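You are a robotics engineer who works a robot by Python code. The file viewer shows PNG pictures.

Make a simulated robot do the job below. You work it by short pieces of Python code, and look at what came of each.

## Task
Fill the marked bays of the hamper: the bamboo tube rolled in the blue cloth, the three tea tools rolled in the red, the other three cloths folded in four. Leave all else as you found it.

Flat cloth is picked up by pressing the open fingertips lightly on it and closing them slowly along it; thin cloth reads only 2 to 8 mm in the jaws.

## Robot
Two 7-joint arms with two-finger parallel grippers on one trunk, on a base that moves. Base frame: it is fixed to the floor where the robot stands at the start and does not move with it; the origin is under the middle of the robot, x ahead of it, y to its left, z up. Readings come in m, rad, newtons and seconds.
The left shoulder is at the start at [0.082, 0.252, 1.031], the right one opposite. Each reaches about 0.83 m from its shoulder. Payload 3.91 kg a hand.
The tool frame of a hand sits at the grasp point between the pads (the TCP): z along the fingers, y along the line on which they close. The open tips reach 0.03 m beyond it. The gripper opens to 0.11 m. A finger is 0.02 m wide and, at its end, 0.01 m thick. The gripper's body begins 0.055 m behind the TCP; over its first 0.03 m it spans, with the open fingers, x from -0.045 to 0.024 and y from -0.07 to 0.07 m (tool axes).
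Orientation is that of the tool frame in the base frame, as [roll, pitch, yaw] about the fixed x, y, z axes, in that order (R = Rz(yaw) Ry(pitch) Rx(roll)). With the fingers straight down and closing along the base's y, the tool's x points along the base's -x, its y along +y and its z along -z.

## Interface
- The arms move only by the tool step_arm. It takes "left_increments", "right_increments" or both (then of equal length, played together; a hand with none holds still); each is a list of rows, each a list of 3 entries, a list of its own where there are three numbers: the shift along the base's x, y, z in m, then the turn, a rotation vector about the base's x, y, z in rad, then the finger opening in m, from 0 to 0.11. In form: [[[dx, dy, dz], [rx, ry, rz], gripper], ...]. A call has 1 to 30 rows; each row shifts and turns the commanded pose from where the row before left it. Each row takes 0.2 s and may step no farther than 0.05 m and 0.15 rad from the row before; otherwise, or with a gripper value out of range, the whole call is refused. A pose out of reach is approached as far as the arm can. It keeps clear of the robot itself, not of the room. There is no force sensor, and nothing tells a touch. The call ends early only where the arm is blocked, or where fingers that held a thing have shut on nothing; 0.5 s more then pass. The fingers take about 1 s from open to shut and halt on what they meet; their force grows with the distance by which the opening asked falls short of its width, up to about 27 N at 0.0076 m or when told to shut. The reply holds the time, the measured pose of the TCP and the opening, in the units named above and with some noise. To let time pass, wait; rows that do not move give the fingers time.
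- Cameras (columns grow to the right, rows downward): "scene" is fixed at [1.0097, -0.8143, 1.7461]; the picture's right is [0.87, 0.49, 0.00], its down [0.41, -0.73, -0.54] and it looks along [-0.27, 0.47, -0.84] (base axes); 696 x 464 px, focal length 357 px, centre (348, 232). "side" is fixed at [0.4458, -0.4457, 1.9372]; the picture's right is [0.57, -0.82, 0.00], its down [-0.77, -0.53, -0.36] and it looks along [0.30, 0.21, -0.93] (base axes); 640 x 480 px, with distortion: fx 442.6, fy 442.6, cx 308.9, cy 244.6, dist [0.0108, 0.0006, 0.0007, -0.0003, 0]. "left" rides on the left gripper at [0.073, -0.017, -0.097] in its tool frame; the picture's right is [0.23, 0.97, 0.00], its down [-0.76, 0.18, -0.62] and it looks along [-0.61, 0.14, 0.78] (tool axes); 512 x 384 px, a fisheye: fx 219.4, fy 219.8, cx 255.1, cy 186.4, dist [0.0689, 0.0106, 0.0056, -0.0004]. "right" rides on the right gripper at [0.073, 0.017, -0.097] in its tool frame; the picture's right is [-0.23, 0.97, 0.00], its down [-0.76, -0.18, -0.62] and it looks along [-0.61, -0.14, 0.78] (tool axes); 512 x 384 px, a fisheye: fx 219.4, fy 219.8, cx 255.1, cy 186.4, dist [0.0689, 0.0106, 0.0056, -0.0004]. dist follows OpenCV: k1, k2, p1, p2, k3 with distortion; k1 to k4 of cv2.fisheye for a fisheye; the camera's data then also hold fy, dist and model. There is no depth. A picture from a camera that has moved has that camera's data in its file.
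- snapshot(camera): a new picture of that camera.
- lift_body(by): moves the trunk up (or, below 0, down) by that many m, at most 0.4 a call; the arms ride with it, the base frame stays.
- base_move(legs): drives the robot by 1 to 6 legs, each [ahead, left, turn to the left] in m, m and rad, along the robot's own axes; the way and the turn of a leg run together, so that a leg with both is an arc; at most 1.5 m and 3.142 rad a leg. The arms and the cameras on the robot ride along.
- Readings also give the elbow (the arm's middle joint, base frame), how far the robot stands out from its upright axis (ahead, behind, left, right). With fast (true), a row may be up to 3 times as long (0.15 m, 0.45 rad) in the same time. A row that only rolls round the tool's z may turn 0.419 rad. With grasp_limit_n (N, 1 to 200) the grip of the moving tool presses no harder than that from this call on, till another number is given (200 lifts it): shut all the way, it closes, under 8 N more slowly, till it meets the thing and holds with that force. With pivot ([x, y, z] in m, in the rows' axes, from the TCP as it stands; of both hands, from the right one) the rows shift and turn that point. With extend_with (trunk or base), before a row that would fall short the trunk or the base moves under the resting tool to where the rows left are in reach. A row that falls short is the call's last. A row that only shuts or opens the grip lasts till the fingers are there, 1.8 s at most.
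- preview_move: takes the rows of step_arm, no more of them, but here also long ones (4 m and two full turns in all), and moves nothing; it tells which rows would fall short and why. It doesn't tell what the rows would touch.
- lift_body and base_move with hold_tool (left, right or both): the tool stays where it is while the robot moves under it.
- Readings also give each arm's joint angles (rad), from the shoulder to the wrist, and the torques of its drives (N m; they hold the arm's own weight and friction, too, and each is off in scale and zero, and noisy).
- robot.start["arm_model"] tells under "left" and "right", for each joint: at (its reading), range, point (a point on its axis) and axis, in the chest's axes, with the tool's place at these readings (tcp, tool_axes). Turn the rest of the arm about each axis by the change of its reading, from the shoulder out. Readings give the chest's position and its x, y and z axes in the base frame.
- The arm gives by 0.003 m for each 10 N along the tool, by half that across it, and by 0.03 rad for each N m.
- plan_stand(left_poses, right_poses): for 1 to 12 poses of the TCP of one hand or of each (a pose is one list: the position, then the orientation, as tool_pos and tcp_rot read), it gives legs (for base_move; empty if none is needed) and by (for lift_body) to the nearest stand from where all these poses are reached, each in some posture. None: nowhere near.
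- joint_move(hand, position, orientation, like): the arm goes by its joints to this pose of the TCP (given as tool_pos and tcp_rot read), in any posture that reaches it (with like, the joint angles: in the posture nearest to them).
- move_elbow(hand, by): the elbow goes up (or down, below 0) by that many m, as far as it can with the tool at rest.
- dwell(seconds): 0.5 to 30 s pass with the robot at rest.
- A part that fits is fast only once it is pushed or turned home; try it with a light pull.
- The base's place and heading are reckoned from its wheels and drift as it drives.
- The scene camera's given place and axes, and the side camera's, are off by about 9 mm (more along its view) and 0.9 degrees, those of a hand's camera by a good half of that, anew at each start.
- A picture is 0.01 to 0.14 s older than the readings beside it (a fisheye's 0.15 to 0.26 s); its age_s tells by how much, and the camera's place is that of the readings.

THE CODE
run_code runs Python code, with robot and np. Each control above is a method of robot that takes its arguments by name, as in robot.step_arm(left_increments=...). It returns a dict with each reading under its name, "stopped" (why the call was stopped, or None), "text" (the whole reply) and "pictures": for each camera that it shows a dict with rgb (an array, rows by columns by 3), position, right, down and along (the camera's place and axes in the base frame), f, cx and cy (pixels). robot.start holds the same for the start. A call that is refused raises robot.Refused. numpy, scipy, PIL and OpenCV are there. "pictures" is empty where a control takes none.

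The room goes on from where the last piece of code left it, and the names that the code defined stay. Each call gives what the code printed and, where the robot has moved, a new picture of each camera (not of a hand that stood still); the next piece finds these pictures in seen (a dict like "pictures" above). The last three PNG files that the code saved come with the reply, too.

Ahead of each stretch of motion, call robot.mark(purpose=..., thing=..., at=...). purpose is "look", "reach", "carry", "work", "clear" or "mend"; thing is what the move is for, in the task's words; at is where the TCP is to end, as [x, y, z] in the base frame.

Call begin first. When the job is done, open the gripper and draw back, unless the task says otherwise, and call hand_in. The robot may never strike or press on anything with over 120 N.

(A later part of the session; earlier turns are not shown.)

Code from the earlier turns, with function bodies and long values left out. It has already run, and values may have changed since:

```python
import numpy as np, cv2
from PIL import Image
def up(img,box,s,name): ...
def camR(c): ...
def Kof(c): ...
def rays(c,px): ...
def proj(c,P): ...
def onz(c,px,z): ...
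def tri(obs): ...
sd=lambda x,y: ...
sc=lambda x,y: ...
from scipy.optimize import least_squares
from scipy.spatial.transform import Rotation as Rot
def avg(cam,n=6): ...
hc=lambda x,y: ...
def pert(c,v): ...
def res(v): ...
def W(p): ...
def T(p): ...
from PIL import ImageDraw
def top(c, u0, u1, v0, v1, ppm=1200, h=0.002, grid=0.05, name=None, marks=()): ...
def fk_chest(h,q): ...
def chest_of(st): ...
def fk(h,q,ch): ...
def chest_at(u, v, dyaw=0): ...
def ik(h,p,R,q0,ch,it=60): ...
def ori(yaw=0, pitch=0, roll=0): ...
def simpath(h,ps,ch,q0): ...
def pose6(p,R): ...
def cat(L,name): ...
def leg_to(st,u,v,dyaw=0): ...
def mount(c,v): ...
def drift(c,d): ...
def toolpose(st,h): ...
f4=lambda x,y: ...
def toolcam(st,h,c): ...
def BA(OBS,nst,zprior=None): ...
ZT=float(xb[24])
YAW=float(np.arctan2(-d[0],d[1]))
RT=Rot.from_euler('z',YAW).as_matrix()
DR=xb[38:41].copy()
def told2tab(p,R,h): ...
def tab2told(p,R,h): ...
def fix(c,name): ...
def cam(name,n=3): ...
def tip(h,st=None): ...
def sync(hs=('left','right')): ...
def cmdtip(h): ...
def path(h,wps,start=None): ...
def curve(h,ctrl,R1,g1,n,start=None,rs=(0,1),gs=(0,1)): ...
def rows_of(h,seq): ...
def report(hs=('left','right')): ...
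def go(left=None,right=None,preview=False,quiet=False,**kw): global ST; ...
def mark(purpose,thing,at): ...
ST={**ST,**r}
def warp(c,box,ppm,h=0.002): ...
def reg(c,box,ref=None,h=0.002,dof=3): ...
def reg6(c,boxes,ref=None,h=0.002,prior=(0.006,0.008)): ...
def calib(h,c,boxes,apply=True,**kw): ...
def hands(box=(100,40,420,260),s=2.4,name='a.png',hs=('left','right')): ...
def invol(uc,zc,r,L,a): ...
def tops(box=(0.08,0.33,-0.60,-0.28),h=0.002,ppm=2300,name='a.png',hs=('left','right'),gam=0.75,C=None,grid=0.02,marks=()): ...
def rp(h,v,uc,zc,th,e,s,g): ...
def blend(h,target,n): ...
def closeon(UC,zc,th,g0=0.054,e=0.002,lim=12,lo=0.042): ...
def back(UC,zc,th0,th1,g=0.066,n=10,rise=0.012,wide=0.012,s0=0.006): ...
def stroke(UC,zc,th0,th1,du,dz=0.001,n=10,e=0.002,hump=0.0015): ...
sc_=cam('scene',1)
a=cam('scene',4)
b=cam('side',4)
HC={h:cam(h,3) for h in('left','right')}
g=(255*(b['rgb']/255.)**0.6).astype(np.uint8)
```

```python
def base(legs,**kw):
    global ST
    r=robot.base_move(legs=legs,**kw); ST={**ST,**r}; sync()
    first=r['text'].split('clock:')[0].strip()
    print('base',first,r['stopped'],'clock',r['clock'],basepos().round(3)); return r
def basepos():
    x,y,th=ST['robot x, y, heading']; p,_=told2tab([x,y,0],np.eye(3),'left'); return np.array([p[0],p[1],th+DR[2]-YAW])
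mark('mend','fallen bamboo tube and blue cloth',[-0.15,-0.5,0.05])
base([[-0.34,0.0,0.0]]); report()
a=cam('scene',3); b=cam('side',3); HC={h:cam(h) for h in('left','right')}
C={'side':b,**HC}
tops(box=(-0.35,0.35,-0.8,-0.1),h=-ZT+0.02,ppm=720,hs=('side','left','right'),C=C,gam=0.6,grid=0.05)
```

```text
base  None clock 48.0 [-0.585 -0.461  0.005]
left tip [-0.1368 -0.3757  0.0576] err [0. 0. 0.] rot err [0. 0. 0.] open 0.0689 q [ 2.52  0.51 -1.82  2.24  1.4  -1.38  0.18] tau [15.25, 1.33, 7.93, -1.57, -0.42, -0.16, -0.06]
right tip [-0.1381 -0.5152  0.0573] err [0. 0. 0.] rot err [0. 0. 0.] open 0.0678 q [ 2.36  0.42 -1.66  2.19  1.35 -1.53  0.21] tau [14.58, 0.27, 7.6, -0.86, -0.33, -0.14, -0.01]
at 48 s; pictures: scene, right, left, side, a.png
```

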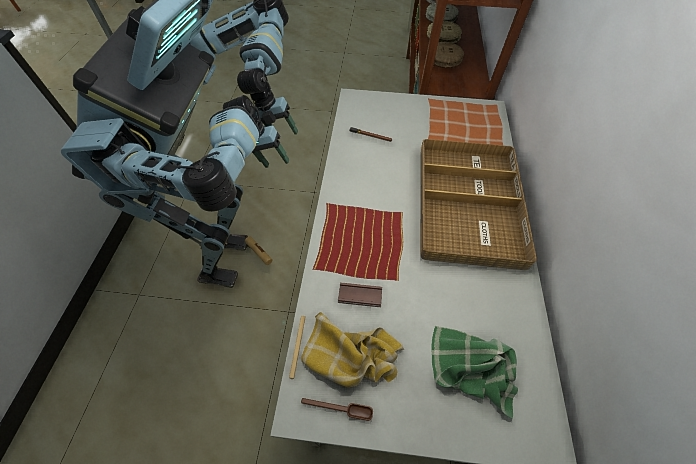

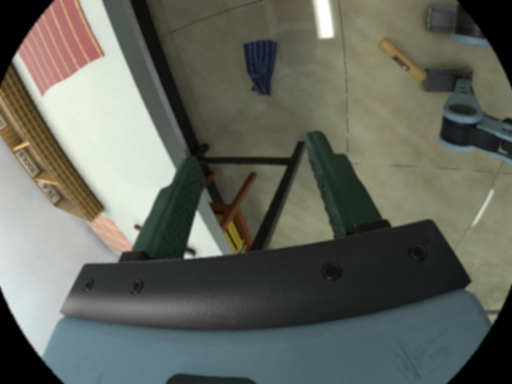

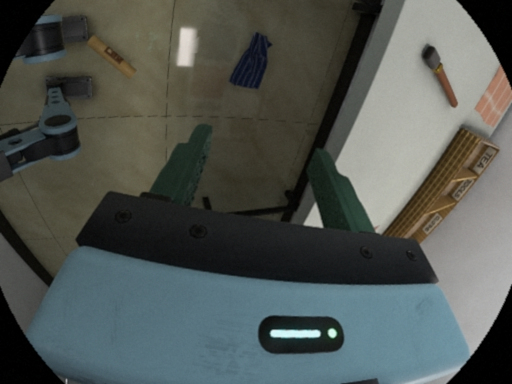

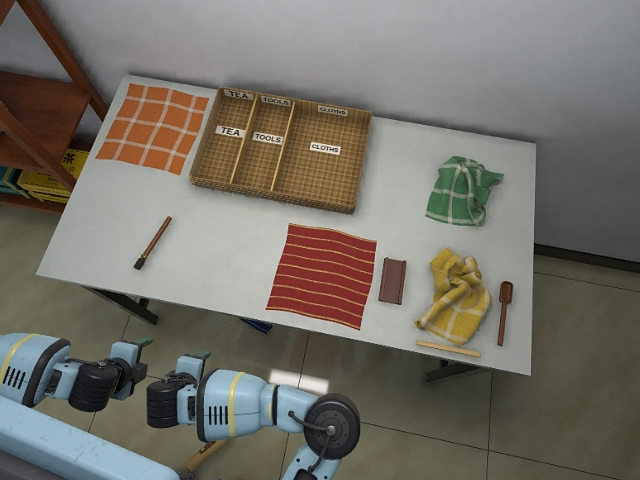

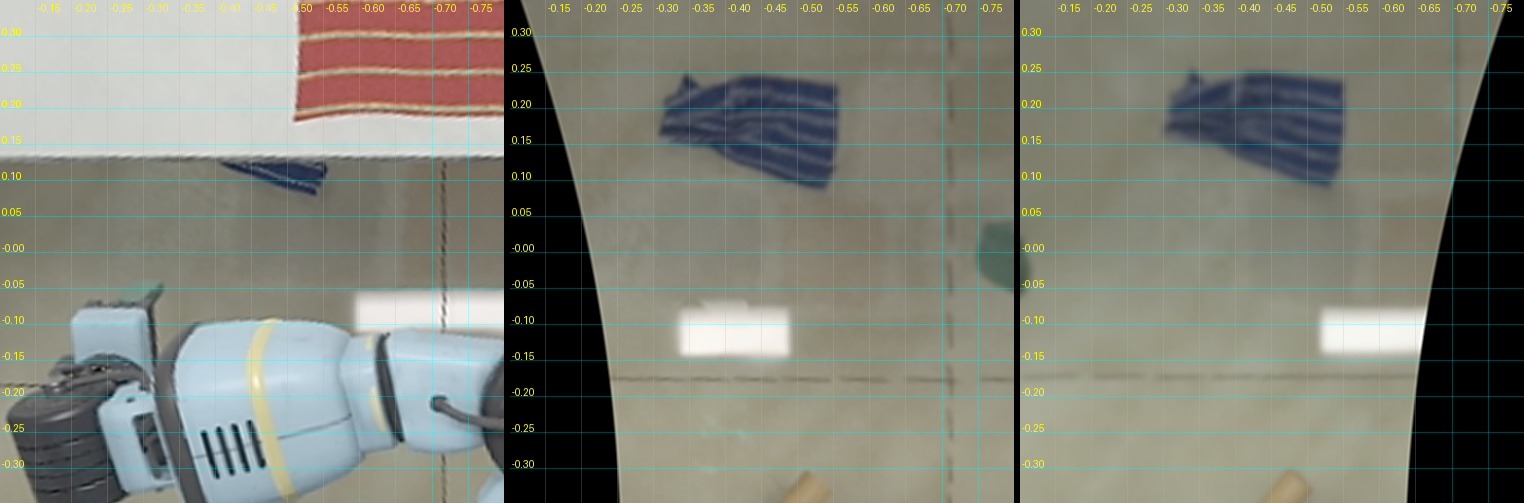

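```python
def crop(c,box,s,gam=0.65):
    x0,y0,x1,y1=box; g=(255*(c['rgb'][y0:y1,x0:x1]/255.)**gam).astype(np.uint8)
    return Image.fromarray(g).resize((int((x1-x0)*s),int((y1-y0)*s)),Image.LANCZOS)
a=cam('scene',6); HC={h:cam(h,6) for h in('left','right')}
cat([crop(a,(190,210,290,300),6),crop(HC['left'],(45,5,145,105),5),crop(HC['right'],(370,5,480,105),4.5)],'a.png')
tops(box=(-0.65,-0.25,-0.65,-0.25),h=-ZT+0.025,ppm=1250,hs=('scene','left','right'),C={'scene':a,**HC},gam=0.6,grid=0.05,name='b.png')
cat([crop(HC['left'],(215,15,295,105),8,0.5),crop(HC['right'],(220,25,300,115),8,0.5)],'c.png')
```

```text
at 48 s; pictures: a.png, b.png, c.png
```

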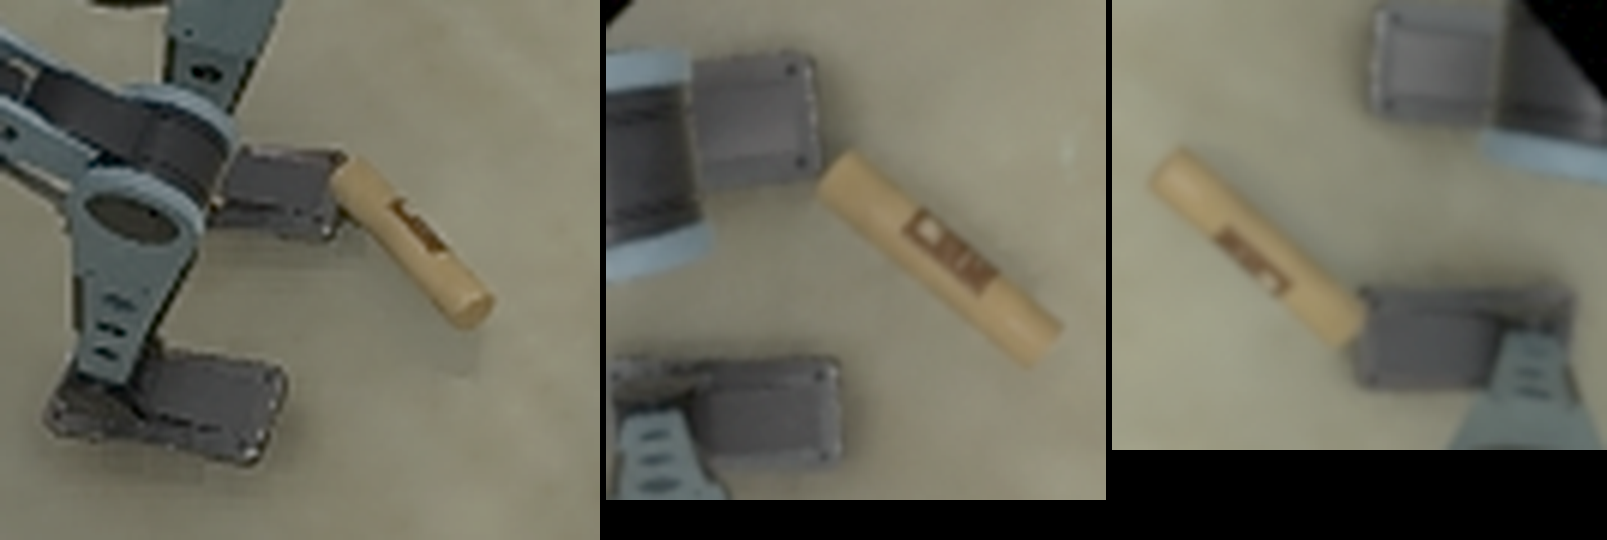

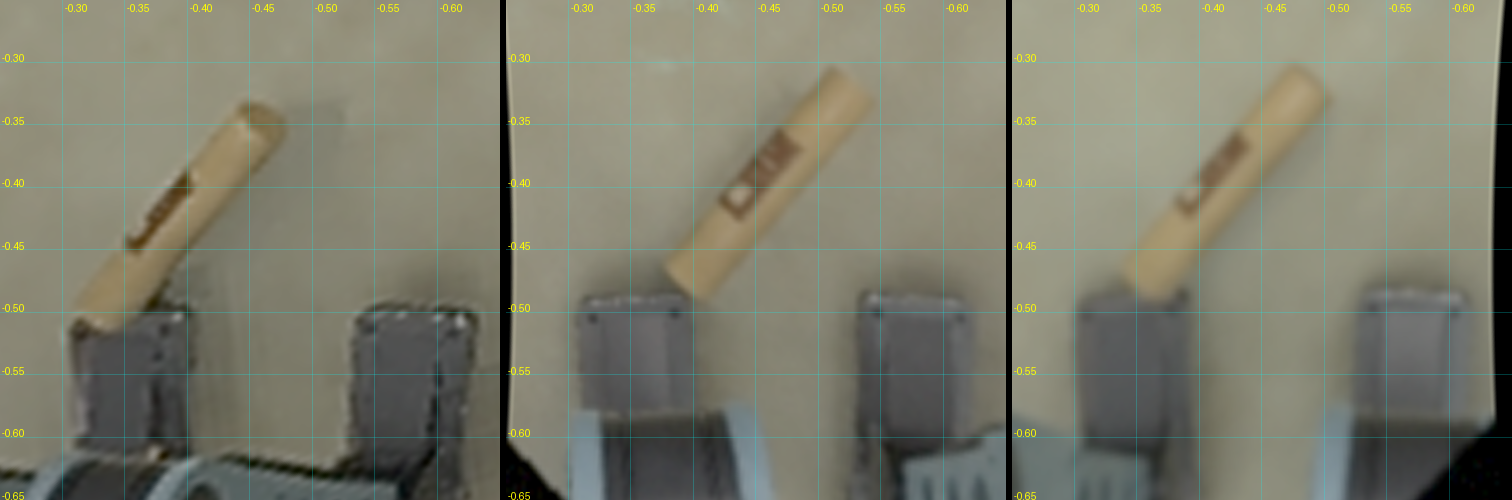

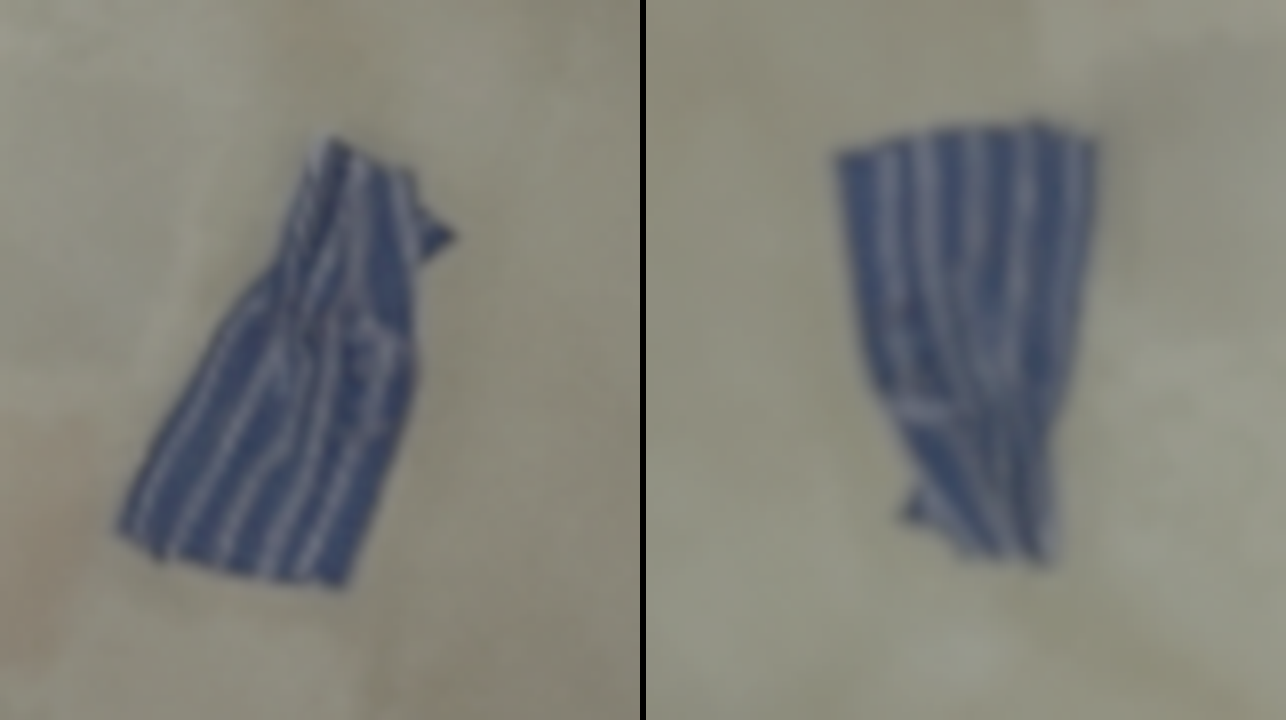

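```python
def cpx(box,s,x,y,off=0): return (box[0]+(x-off+.5)/s-.5,box[1]+(y+.5)/s-.5)
e1=tri([(a,cpx((190,210),6,474,310)),(HC['left'],cpx((45,5),5,1046,345,606)),(HC['right'],cpx((370,5),4.5,1165,166,1112))])
e2=tri([(a,cpx((190,210),6,347,173)),(HC['left'],cpx((45,5),5,837,170,606)),(HC['right'],cpx((370,5),4.5,1353,326,1112))])
TE=[T(e1[0]),T(e2[0])]
print(TE[0].round(3),np.round(e1[1],4),TE[1].round(3),np.round(e2[1],4),np.linalg.norm(TE[0]-TE[1]),basepos())
def tpose(h,p,R):
    q,Q=tab2told(np.array(p,float)-0.03*R[:,2],R,h); return [float(x) for x in q]+[float(x) for x in Rot.from_matrix(Q).as_euler('xyz')]
ax=TE[0]-TE[1]; ax/=np.linalg.norm(ax); ang=np.degrees(np.arctan2(ax[1],ax[0])); print('axis',ang)
mid=(TE[0]+TE[1])/2
def about(axis,deg): return Rot.from_rotvec(np.array(axis,float)/np.linalg.norm(axis)*np.radians(deg)).as_matrix()
side_=np.cross([0,0,1],ax)
for h in('right','left'):
  for yo in(0,180):
    for tl in(0,20,40,60):
        R=about(side_,tl)@ori(ang+yo)
        r=robot.plan_stand(**{h+'_poses':[tpose(h,mid+0.03*ax-[0,0,0.006],R)]}); print(h,yo,tl,R[:,2].round(2),r['text'].replace('\n',' ') if r else r)
```

```text
[-0.309 -0.504 -0.678] [0.0098 0.0038 0.0065] [-0.454 -0.383 -0.679] [0.0096 0.0071 0.0036] 0.18838896662416757 [-0.58480251 -0.46126168  0.00467244]
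axis -39.91851456081983
right 0 0 [ 0.  0. -1.] legs: [[-0.075, 0.075, 0.0], [0.0, 0.0, 0.262]] by: -0.2
right 0 20 [-0.26  0.22 -0.94] legs: [[0.0, 0.075, 0.0], [0.0, 0.0, 0.262]] by: -0.2
right 0 40 [-0.49  0.41 -0.77] legs: [[0.075, 0.075, 0.0]] by: -0.2
right 0 60 [-0.66  0.56 -0.5 ] legs: [[0.15, 0.15, 0.0]] by: -0.2
right 180 0 [ 0.  0. -1.] legs: [[-0.075, 0.075, 0.0], [0.0, 0.0, 0.262]] by: -0.2
right 180 20 [-0.26  0.22 -0.94] legs: [[0.075, 0.15, 0.0]] by: -0.2
right 180 40 [-0.49  0.41 -0.77] legs: [[0.15, 0.15, 0.0]] by: -0.2
right 180 60 [-0.66  0.56 -0.5 ] legs: [[0.15, 0.15, 0.0]] by: -0.2
left 0 0 [ 0.  0. -1.] legs: [[-0.075, -0.075, 0.0], [0.0, 0.0, -0.262]] by: -0.2
left 0 20 [-0.26  0.22 -0.94] legs: [[0.075, -0.225, 0.0]] by: -0.2
left 0 40 [-0.49  0.41 -0.77] legs: [[0.15, -0.3, 0.0]] by: -0.2
left 0 60 [-0.66  0.56 -0.5 ] legs: [[0.225, -0.3, 0.0]] by: -0.2
left 180 0 [ 0.  0. -1.] legs: [[-0.075, -0.075, 0.0], [0.0, 0.0, -0.262]] by: -0.2
left 180 20 [-0.26  0.22 -0.94] legs: [[0.075, -0.225, 0.0]] by: -0.2
left 180 40 [-0.49  0.41 -0.77] legs: [[0.15, -0.3, 0.0]] by: -0.2
left 180 60 [-0.66  0.56 -0.5 ] legs: [[0.225, -0.3, 0.0]] by: -0.2
at 48 s; pictures: scene, side
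```

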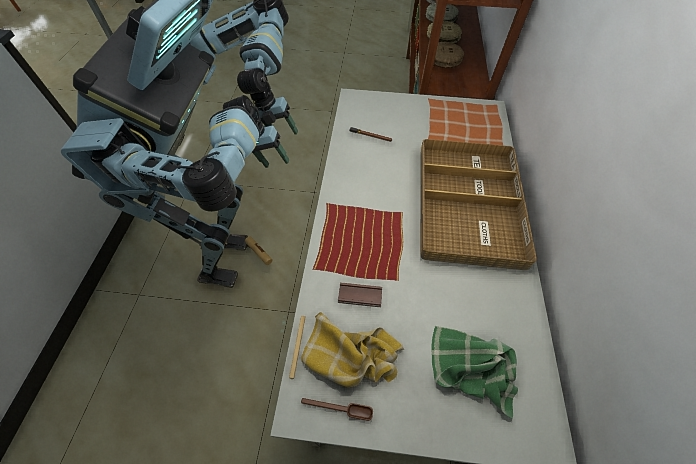

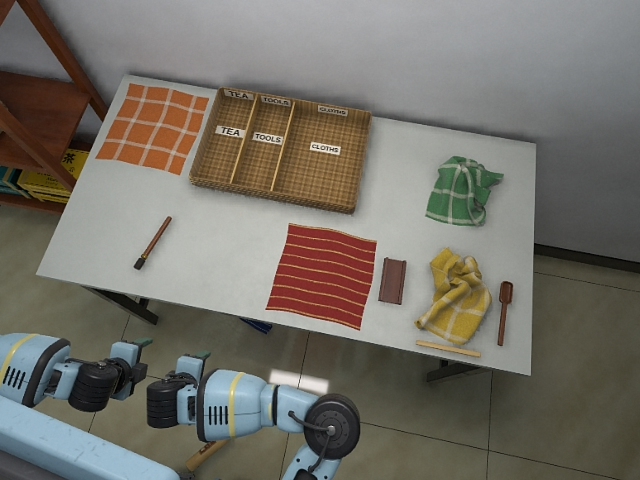

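```python
def prev1(h,p,R,g=0.07,n=1):
    rows,_=rows_of(h,path(h,[(p,R,g,n)])); return robot.preview_move(**{h+'_increments':rows})['text']
for h,yo,tl,k in [('right',0,0,0.03),('right',180,0,0.03),('right',180,0,0.06),('right',180,20,0.05),('right',0,20,0.05),('left',0,0,0.05),('left',0,20,0.05)]:
    R=about(side_,tl)@ori(ang+yo); print(h,yo,tl,k,prev1(h,mid+k*ax-[0,0,0.006],R)); print()
```

```text
right 0 0 0.03 right hand would fall short: row 1 (row 1: the arm is stretched; short by 0.142 m and 0.419 rad; no clear posture reaches the last pose from here; it does with the base 0.0 m ahead and 0.2 to the left and the trunk moved by -0.15; with extend_with the robot looks for a place from which the rows are in reach)

right 180 0 0.03 right hand would fall short: row 1 (row 1: the arm is stretched; short by 0.131 m and 0.157 rad; no clear posture reaches the last pose from here; it does with the base 0.0 m ahead and 0.2 to the left and the trunk moved by -0.15; with extend_with the robot looks for a place from which the rows are in reach)

right 180 0 0.06 right hand would fall short: row 1 (row 1: the arm is stretched; short by 0.128 m and 0.157 rad; the last pose is in reach with the trunk moved by -0.2 m; with extend_with the robot looks for a place from which the rows are in reach)

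right 180 20 0.05 right hand would fall short: row 1 (row 1: the arm is stretched; short by 0.138 m and 0.192 rad; the last pose is in reach with the trunk moved by -0.2 m; with extend_with the robot looks for a place from which the rows are in reach)

right 0 20 0.05 right hand would fall short: row 1 (row 1: the arm is stretched; short by 0.151 m and 0.454 rad; the last pose is in reach with the trunk moved by -0.2 m; with extend_with the robot looks for a place from which the rows are in reach)

left 0 0 0.05 left hand would fall short: row 1 (row 1: the arm is stretched; short by 0.143 m and 0.175 rad; the last pose is in reach with the trunk moved by -0.2 m; with extend_with the robot looks for a place from which the rows are in reach)

left 0 20 0.05 left hand would fall short: row 1 (row 1: the arm is stretched; short by 0.192 m and 0.262 rad; the last pose is in reach with the trunk moved by -0.25 m; with extend_with the robot looks for a place from which the rows are in reach)
at 48 s; pictures: scene, side
```

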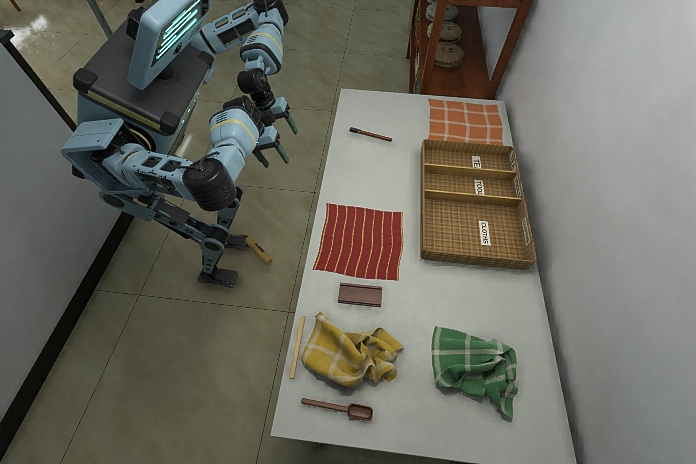

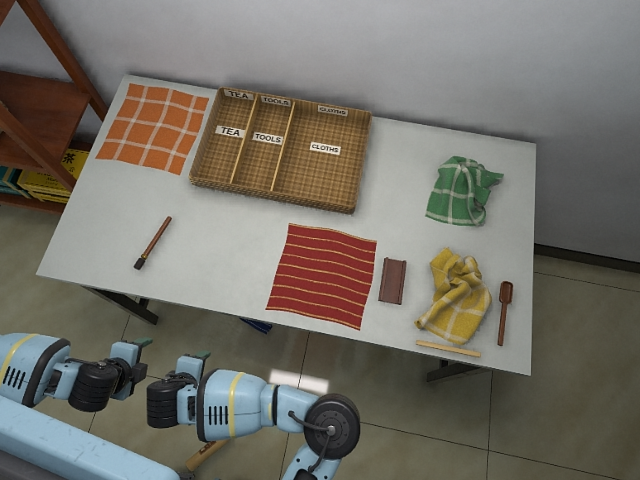

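```python
def lift(by,**kw):
    global ST
    r=robot.lift_body(by=by,**kw); ST={**ST,**r}; sync()
    print('lift',r['text'].split('clock:')[0].strip(),r['stopped'],'clock',r['clock'],'chest',r['chest position'],r['chest axes'],r['trunk travel left (down, up)'],r['stands out']); return r
mark('mend','fallen bamboo tube',mid+0.05*ax)
lift(-0.22); report()
a=cam('scene',4); HC={h:cam(h,4) for h in('left','right')}
crop(a,(60,60,340,320),4).save('a.png')
```

```text
lift  None clock 51.1 chest [0.0784, -0.2569, 0.8141] [[0.6338, 0.2751, -0.7229], [-0.3982, 0.9173, 0.0], [0.6631, 0.2879, 0.6909]] [-0.072, 0.443] [0.53, 0.32, 0.45, 0.41]
left tip [-0.1373 -0.3758 -0.1619] err [0. 0. 0.] rot err [0. 0. 0.] open 0.0689 q [ 2.26  0.47 -1.3   2.42  1.3  -1.9   0.26] tau [14.21, 1.47, 7.1, -0.13, -0.48, -0.08, -0.17]
right tip [-0.1388 -0.5153 -0.1617] err [0. 0. 0.] rot err [0. 0. 0.] open 0.0678 q [ 2.2   0.33 -1.26  2.35  1.26 -2.    0.3 ] tau [13.19, -0.2, 6.59, -0.04, -0.35, -0.09, -0.04]
at 51 s; pictures: scene, right, left, side, a.png
```

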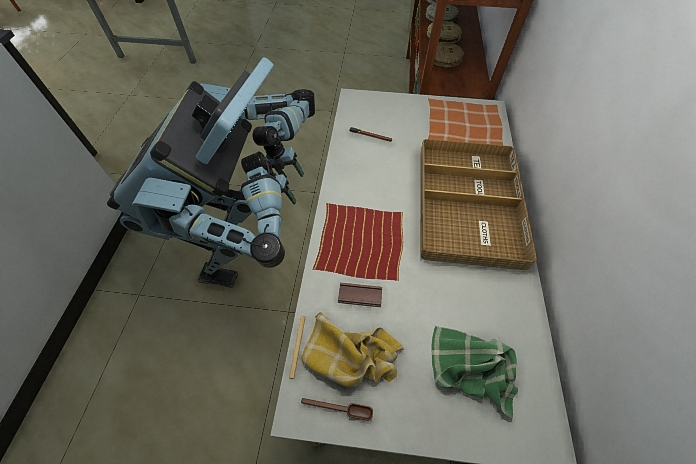

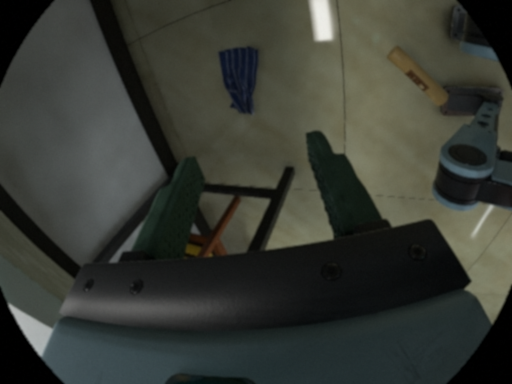

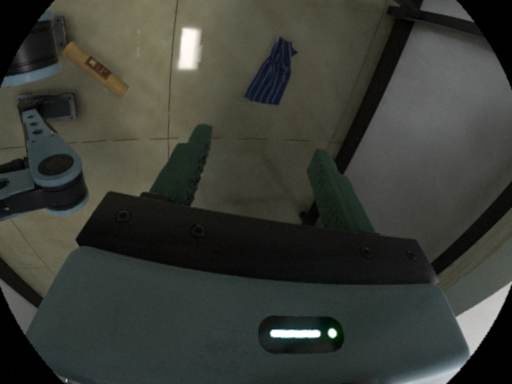

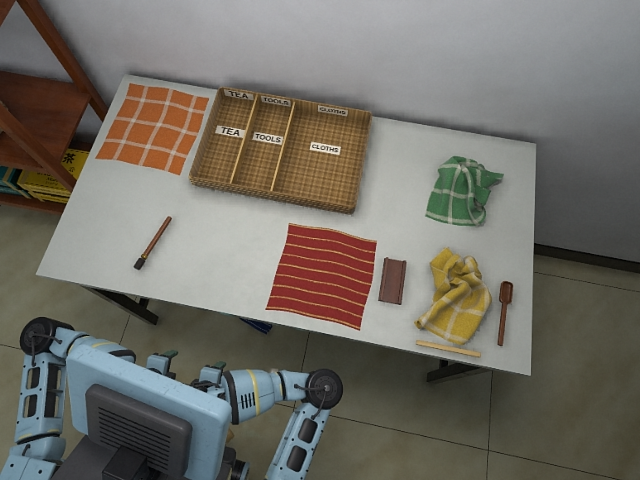

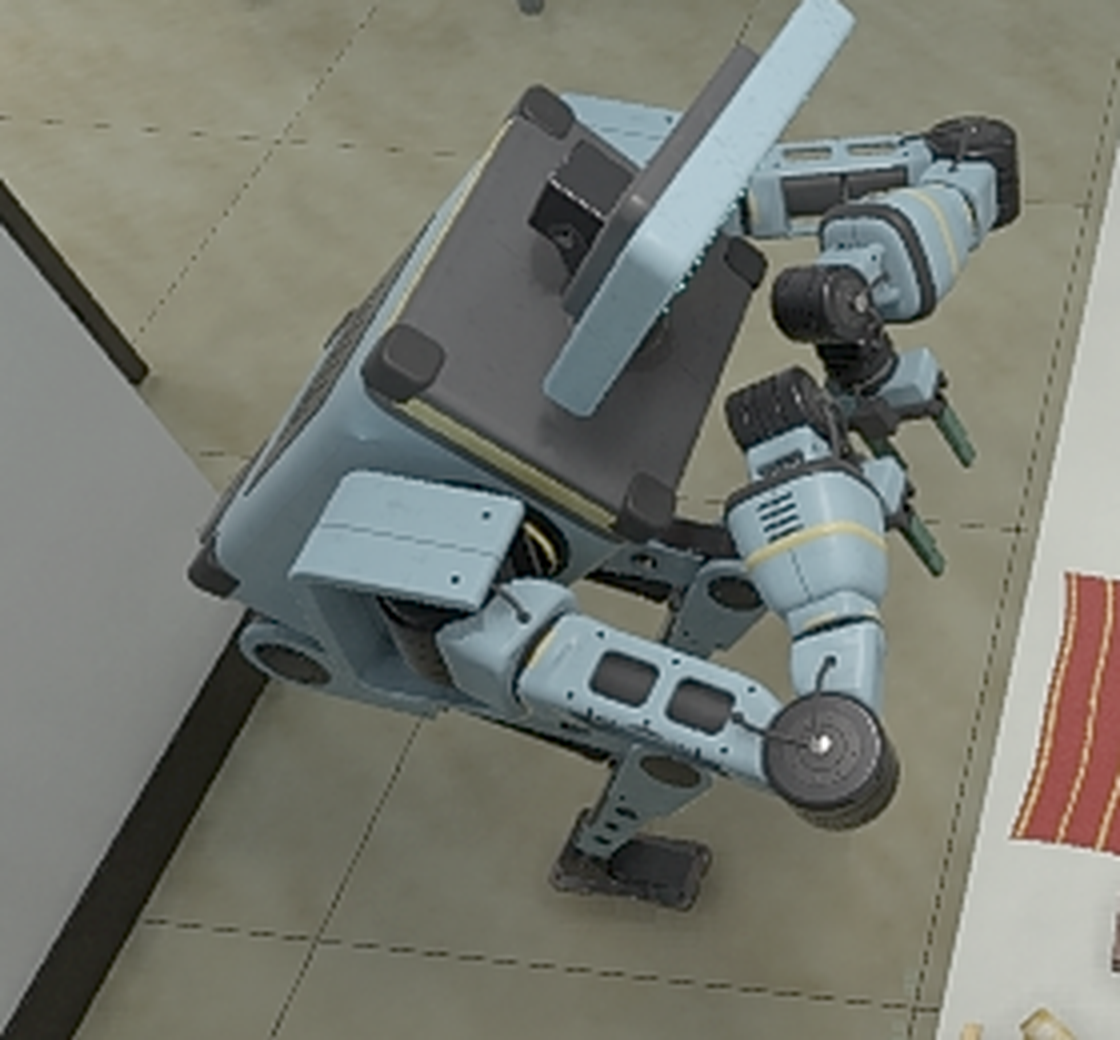

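```python
def tubeaxis(c,box):
    x0,y0,x1,y1=box; r=c['rgb'][y0:y1,x0:x1].astype(float)
    m=((r[...,0]-r[...,2])/(r.sum(2)+1)>0.135)&(r[...,0]>r[...,1]*1.13)
    n,lab,st,_=cv2.connectedComponentsWithStats(m.astype(np.uint8)); k=1+np.argmax(st[1:,4]); ys,xs=np.nonzero(lab==k)
    P=np.c_[xs+x0,ys+y0].astype(float); mu=P.mean(0); w,V=np.linalg.eigh(np.cov((P-mu).T)); t=(P-mu)@V[:,1]
    print(mu,len(P),t.min(),t.max()); return mu,mu+V[:,1]*(t.min()+1),mu+V[:,1]*(t.max()-1)
L_=tubeaxis(HC['left'],(50,30,140,110)); R_=tubeaxis(HC['right'],(375,35,465,120)); print(L_,R_)
tops(box=(-0.55,-0.2,-0.62,-0.27),h=-0.678,ppm=2000,gam=0.6,grid=0.05)
for h,yo,tl,k in [('right',180,0,0.0),('right',180,0,0.02),('right',180,0,0.04),('right',180,20,0.01),('right',180,20,0.03),('left',0,0,0.02),('left',0,20,0.02)]:
    R=about(side_,tl)@ori(ang+yo); print(h,yo,tl,k,prev1(h,mid+k*ax-[0,0,0.006],R)); print()
```

```text
[94.59157352 68.84866724] 1163 -38.04615349760962 37.83539766630019
[417.72833496  75.56962025] 1027 -38.670547452279145 35.65845430340919
(array([94.59157352, 68.84866724]), array([123.70593629,  91.75655604]), array([65.64284256, 46.07110158])) (array([417.72833496,  75.56962025]), array([444.88268324, 101.67922605]), array([392.74521677,  51.54770816]))
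right 180 0 0.0 right hand would fall short: row 1 (row 1: the arm would meet the robot's body; short by 0.048 m and 0.087 rad; no clear posture reaches the last pose from here; it does with the base -0.071 m ahead and 0.071 to the left; it does with the tool turned by [-0.122, 0.227, 0.0] rad about the base axes; with extend_with the robot looks for a place from which the rows are in reach)

right 180 0 0.02 right hand would fall short: row 1 (row 1: the arm would meet the robot's body; short by 0.012 m and 0.017 rad; no clear posture reaches the last pose from here; it does with the base -0.071 m ahead and 0.071 to the left; it does with the tool turned by [-0.244, 0.07, 0.0] rad about the base axes; with extend_with the robot looks for a place from which the rows are in reach)

right 180 0 0.04 every row is in reach

right 180 20 0.01 every row is in reach

right 180 20 0.03 every row is in reach

left 0 0 0.02 left hand would fall short: row 1 (row 1: the arm would meet the robot's body; short by 0.206 m and 0.349 rad; no clear posture reaches the last pose from here; it does with the base -0.071 m ahead and 0.071 to the left; it does with the tool turned by [-0.244, 0.454, 0.0] rad about the base axes; with extend_with the robot looks for a place from which the rows are in reach)

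left 0 20 0.02 left hand would fall short: row 1 (row 1: the arm would meet the robot's body; short by 0.128 m and 0.227 rad; another posture of the arm reaches the last pose; with extend_with the robot looks for a place from which the rows are in reach)
at 51 s; pictures: scene, side, a.png
```

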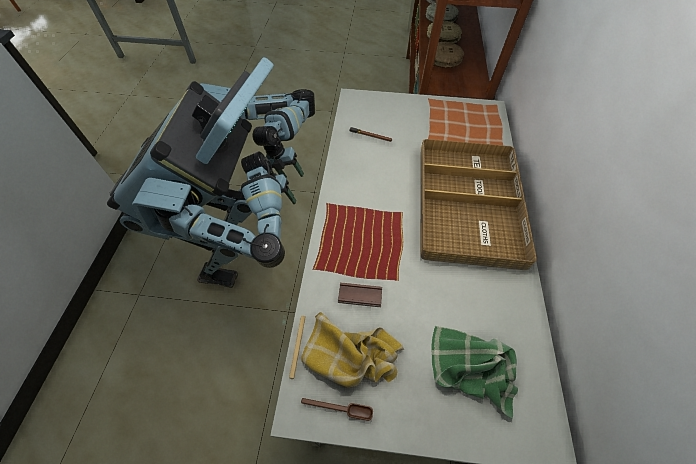

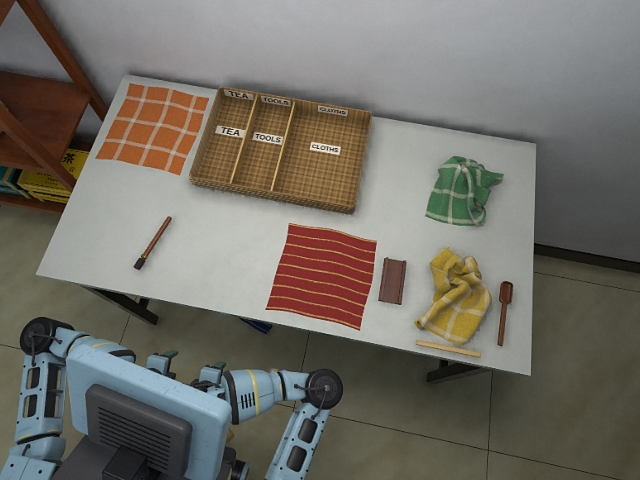

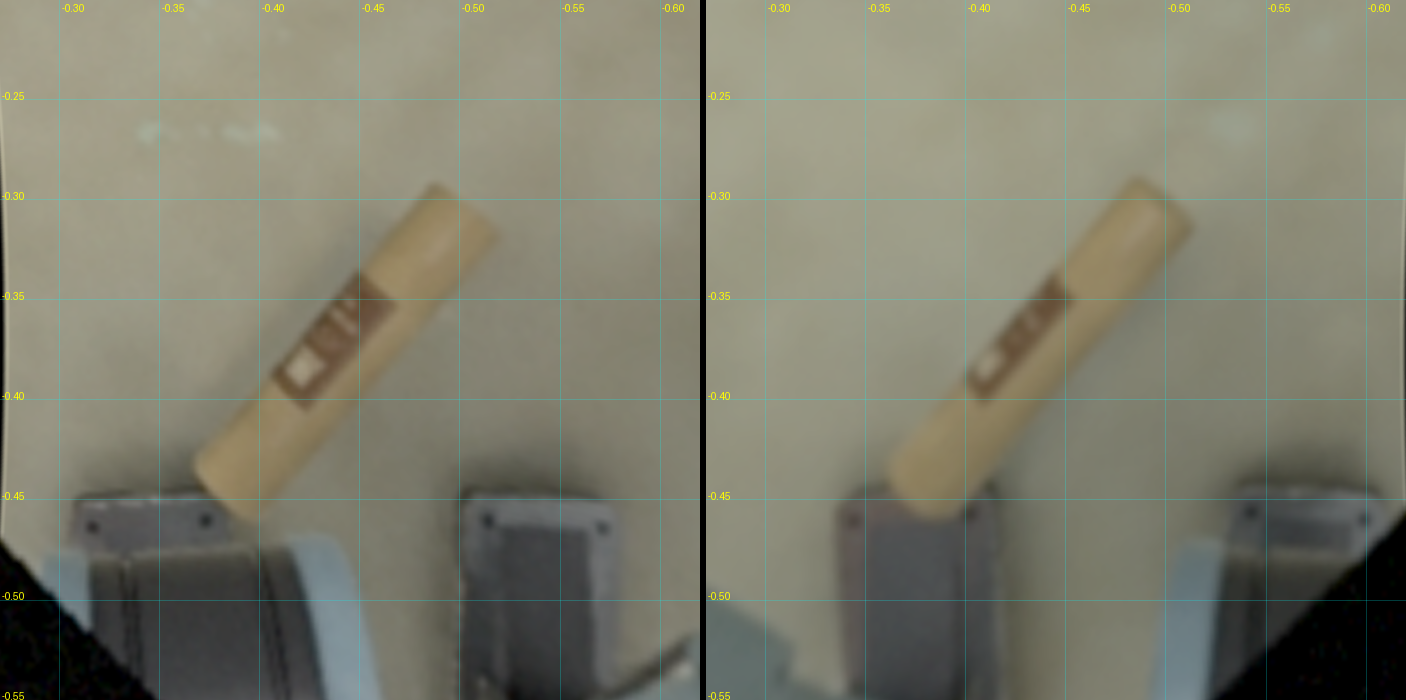

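```python
mid=np.array([-0.3755,-0.441,-0.675]); Rg=about(side_,18)@ori(ang+180); pg=mid+0.022*ax
pre=pg-0.075*Rg[:,2]
s=curve('right',[[-0.14,-0.53,-0.35],pre-0.12*Rg[:,2],pre],Rg,0.085,14,rs=(0,0.85))
go(right=s+path('right',[(pg+0.007*Rg[:,2],None,None,3)],start=s[-1]),preview=True)
```

```text
right rows 17 max step 0.047 0.087
every row is in reach
at 51 s; pictures: scene, side
```

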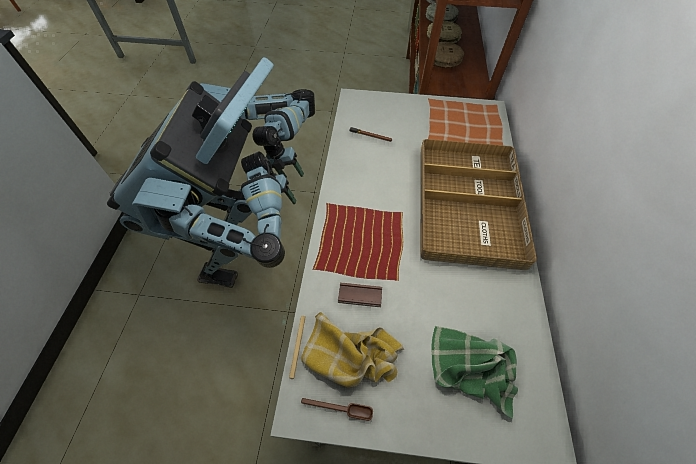

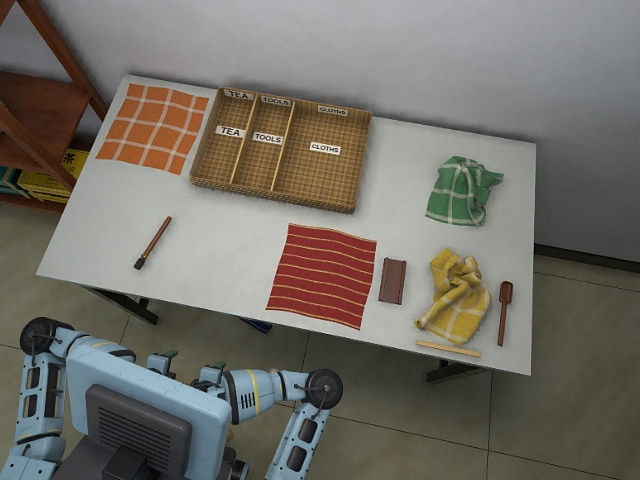

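```python
go(right=s)
c=cam('right'); HC['right']=c
def tubefit(c,box=(0,0,512,240),thr=0.135):
    # silhouette of a 45 mm cylinder: returns pixel mask
    x0,y0,x1,y1=box; r=c['rgb'].astype(float)
    m=((r[...,0]-r[...,2])/(r.sum(2)+1)>thr)&(r[...,0]>r[...,1]*1.1)
    n,lab,st,_=cv2.connectedComponentsWithStats(m.astype(np.uint8)); k=1+np.argmax(st[1:,4]); return lab==k
tops(box=(-0.5,-0.25,-0.56,-0.32),h=-0.675,ppm=2800,gam=0.6,hs=('right',),marks=[pg]); print(T(c['position']))
```

```text
clock 54.4 wall 3
right tip [-0.3404 -0.4699 -0.6043] err [ 0.5  0.1 -0.8] rot err [-0.3  0.2 -0.2] open 0.0856 q [ 1.53  0.29 -2.01  1.69  0.82 -0.93 -0.74] tau [8.5, -1.87, 4.45, 5.26, 0.21, 0.24, -0.04]
[-0.27435282 -0.54835279 -0.51205637]
at 54 s; pictures: scene, right, side, a.png
```

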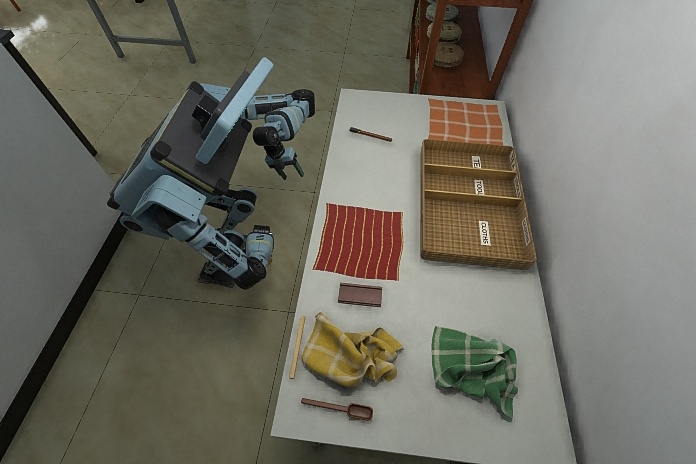

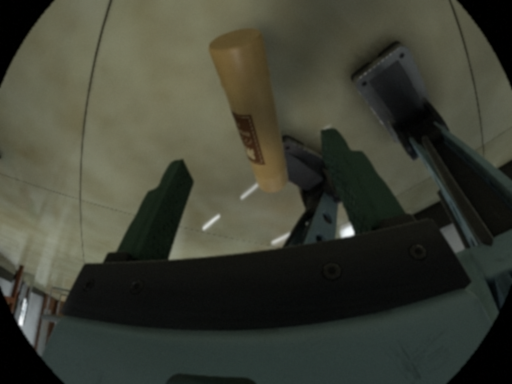

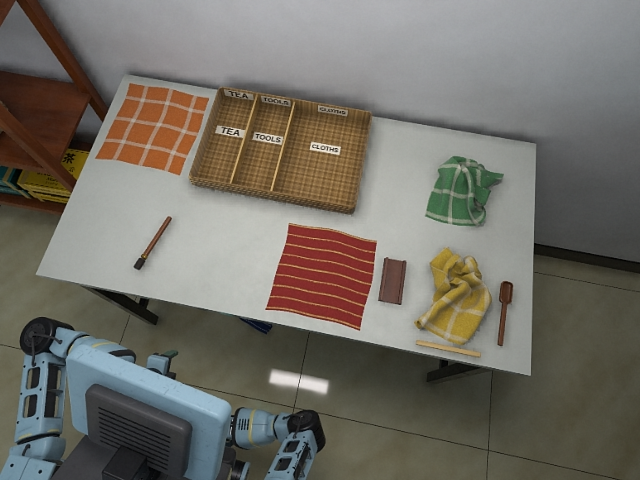

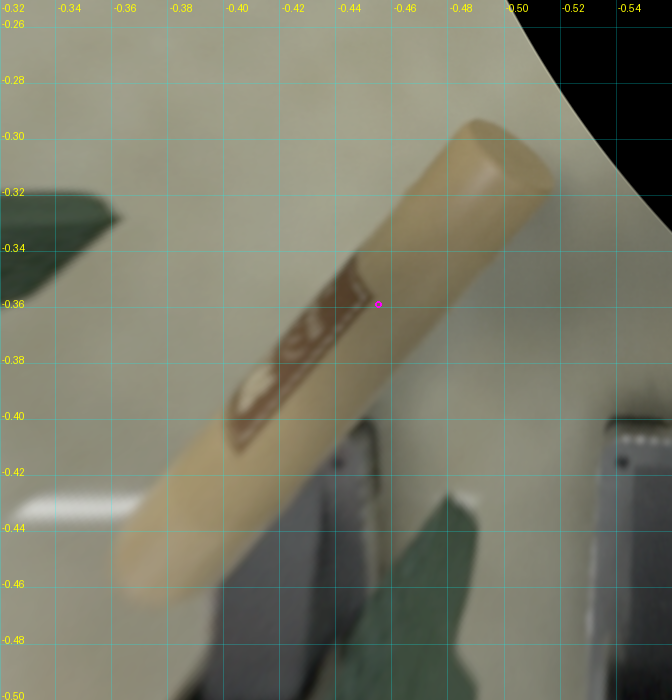

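```python
c=cam('right',6); cl=cam('left',6); sd_=cam('side',4); a=cam('scene',4)
cat([crop(c,(190,15,310,205),5,0.55),crop(cl,(50,30,140,110),8,0.55)],'a.png')
def cyl_outline(c,A,B,r):
    A=np.array(A);B=np.array(B); d=(B-A)/np.linalg.norm(B-A); e1=np.cross(d,[0,0,1]); e1/=np.linalg.norm(e1); e2=np.cross(d,e1)
    t=np.linspace(0,2*np.pi,60); ring=r*(np.outer(np.cos(t),e1)+np.outer(np.sin(t),e2))
    return [proj(c,W(A+(B-A)*s+ring)) for s in np.linspace(0,1,12)]
def draw_cyl(c,box,s,A,B,r):
    I=crop(c,box,s,0.55); D=ImageDraw.Draw(I)
    for k,q in enumerate(cyl_outline(c,A,B,r)):
        if k in(0,4,7,11): D.line([tuple(x) for x in (q-box[:2]+.5)*s],fill=(0,0,255))
    return I
A_=mid+0.097*ax; B_=mid-0.097*ax
cat([draw_cyl(c,(190,15,310,205),5,A_,B_,0.0223),draw_cyl(cl,(50,30,140,110),8,A_,B_,0.0223)],'b.png')
```

```text
at 54 s; pictures: a.png, b.png
```

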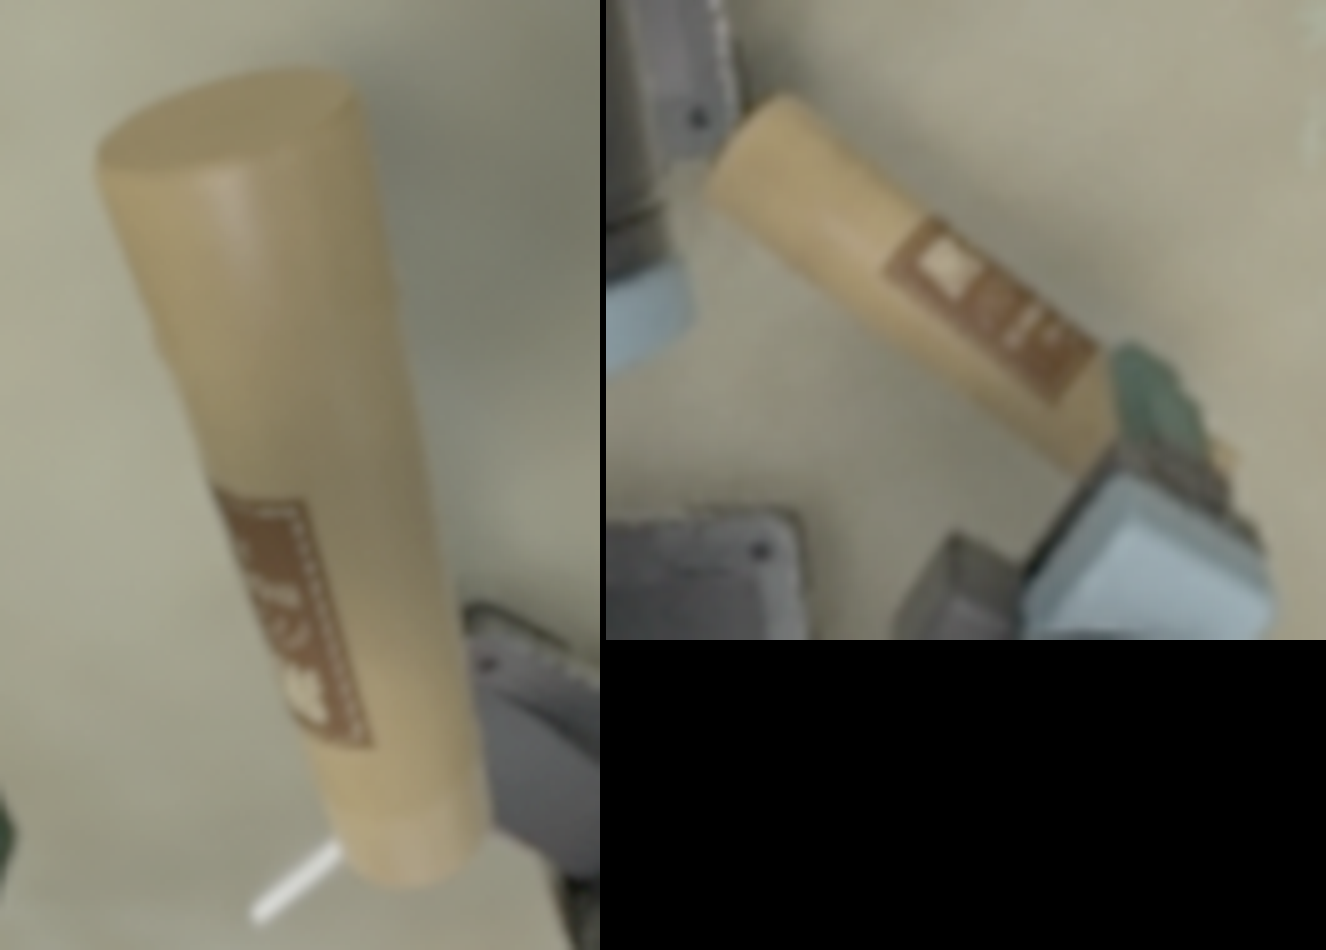

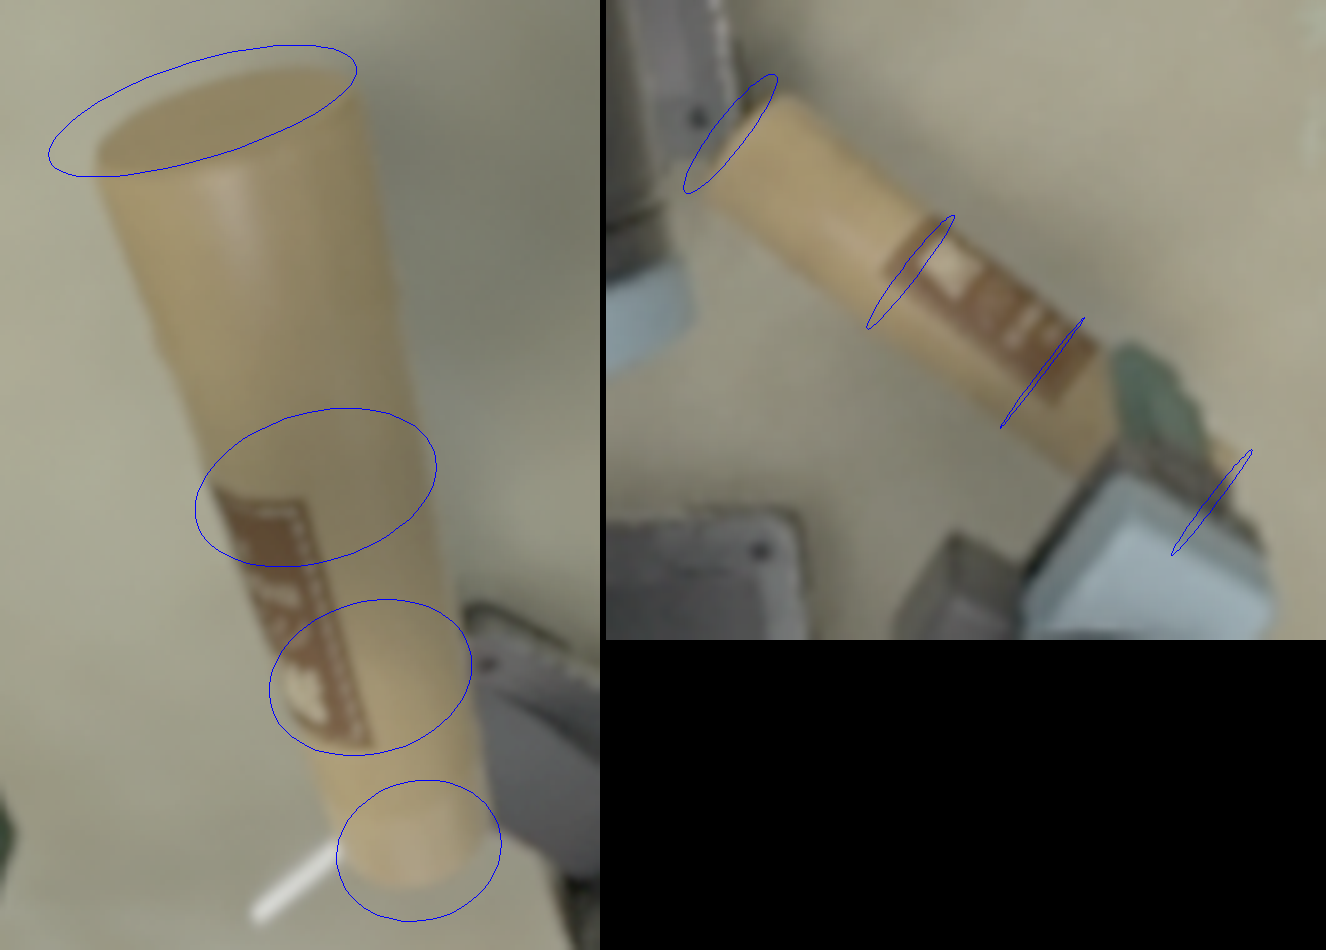

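```python
rp5=lambda x,y:cpx((190,15),5,x,y); lp8=lambda x,y:cpx((50,30),8,x,y,606)
silR=[rp5(*p) for p in[(103,195),(128,258),(185,410),(212,487),(290,710),(325,805),(362,110),(380,200),(415,385),(445,555),(470,690),(488,790)]]
rimR=[rp5(*p) for p in[(96,160),(130,115),(200,84),(290,68),(345,76),(355,98),(300,137),(220,165),(140,175)]]
farR=[rp5(*p) for p in[(405,888),(360,872),(460,872)]]
silL=[lp8(*p) for p in[(850,143),(935,215),(1098,350),(760,240),(900,345),(1065,470)]]
def sdist(cc,px,A,B):
    d=rays(cc,px)@RT; o=T(cc['position']); u_=(B-A)/np.linalg.norm(B-A); n=np.cross(d,u_); n/=np.linalg.norm(n,axis=1)[:,None]; return np.abs(n@(o-A))
def rimd(cc,px,A,u_):
    d=rays(cc,px)@RT; o=T(cc['position']); t=((A-o)@u_)/(d@u_); return np.linalg.norm(o+d*t[:,None]-A,axis=1)
def fitres(x,useL=1):
    A=x[:3];B=x[3:6]; r=x[6]; u_=(B-A)/np.linalg.norm(B-A)
    return np.r_[(sdist(c,silR,A,B)-r)/0.0005,(rimd(c,rimR,A,u_)-r)/0.001,(rimd(c,farR,B,u_)-r)/0.001,useL*(sdist(cl,silL,A,B)-r+0.001)/0.003,(np.linalg.norm(B-A)-0.194)/0.003,(r-0.0223)/0.0005]
for uL in(1,0):
    o=least_squares(fitres,np.r_[A_,B_,0.0223],args=(uL,)); print(o.x.round(4),np.linalg.norm(o.x[:3]-o.x[3:6]),o.fun.round(1))
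    if uL: xf=o.x
cat([draw_cyl(c,(190,15,310,205),5,xf[:3],xf[3:6],xf[6]),draw_cyl(cl,(50,30,140,110),8,xf[:3],xf[3:6],xf[6])],'b.png')
```

```text
[-0.3072 -0.4999 -0.687  -0.4518 -0.3769 -0.6854  0.0209] 0.18981693415376039 [ 0.2 -0.3 -0.8 -0.5  0.8  0.6 -0.2 -0.3 -0.7 -1.  -0.1  0.9 -0.7  0.2
  0.3 -0.5 -0.6  0.   0.1  0.3 -0.5 -0.4 -0.4 -0.2 -1.  -1.4 -1.9  1.3
  1.2  1.3 -1.4 -2.8]
[-0.3086 -0.4979 -0.6944 -0.4577 -0.3709 -0.6919  0.0218] 0.19587920150681737 [ 0.3 -0.3 -0.9 -0.6  0.6  0.4 -0.1 -0.2 -0.6 -0.9 -0.   1.1 -0.7  0.3
  0.7 -0.3 -0.5  0.1  0.3  0.6 -0.4  0.1 -0.2  0.4 -0.  -0.  -0.   0.
  0.   0.   0.6 -1.1]
at 54 s; pictures: b.png
```

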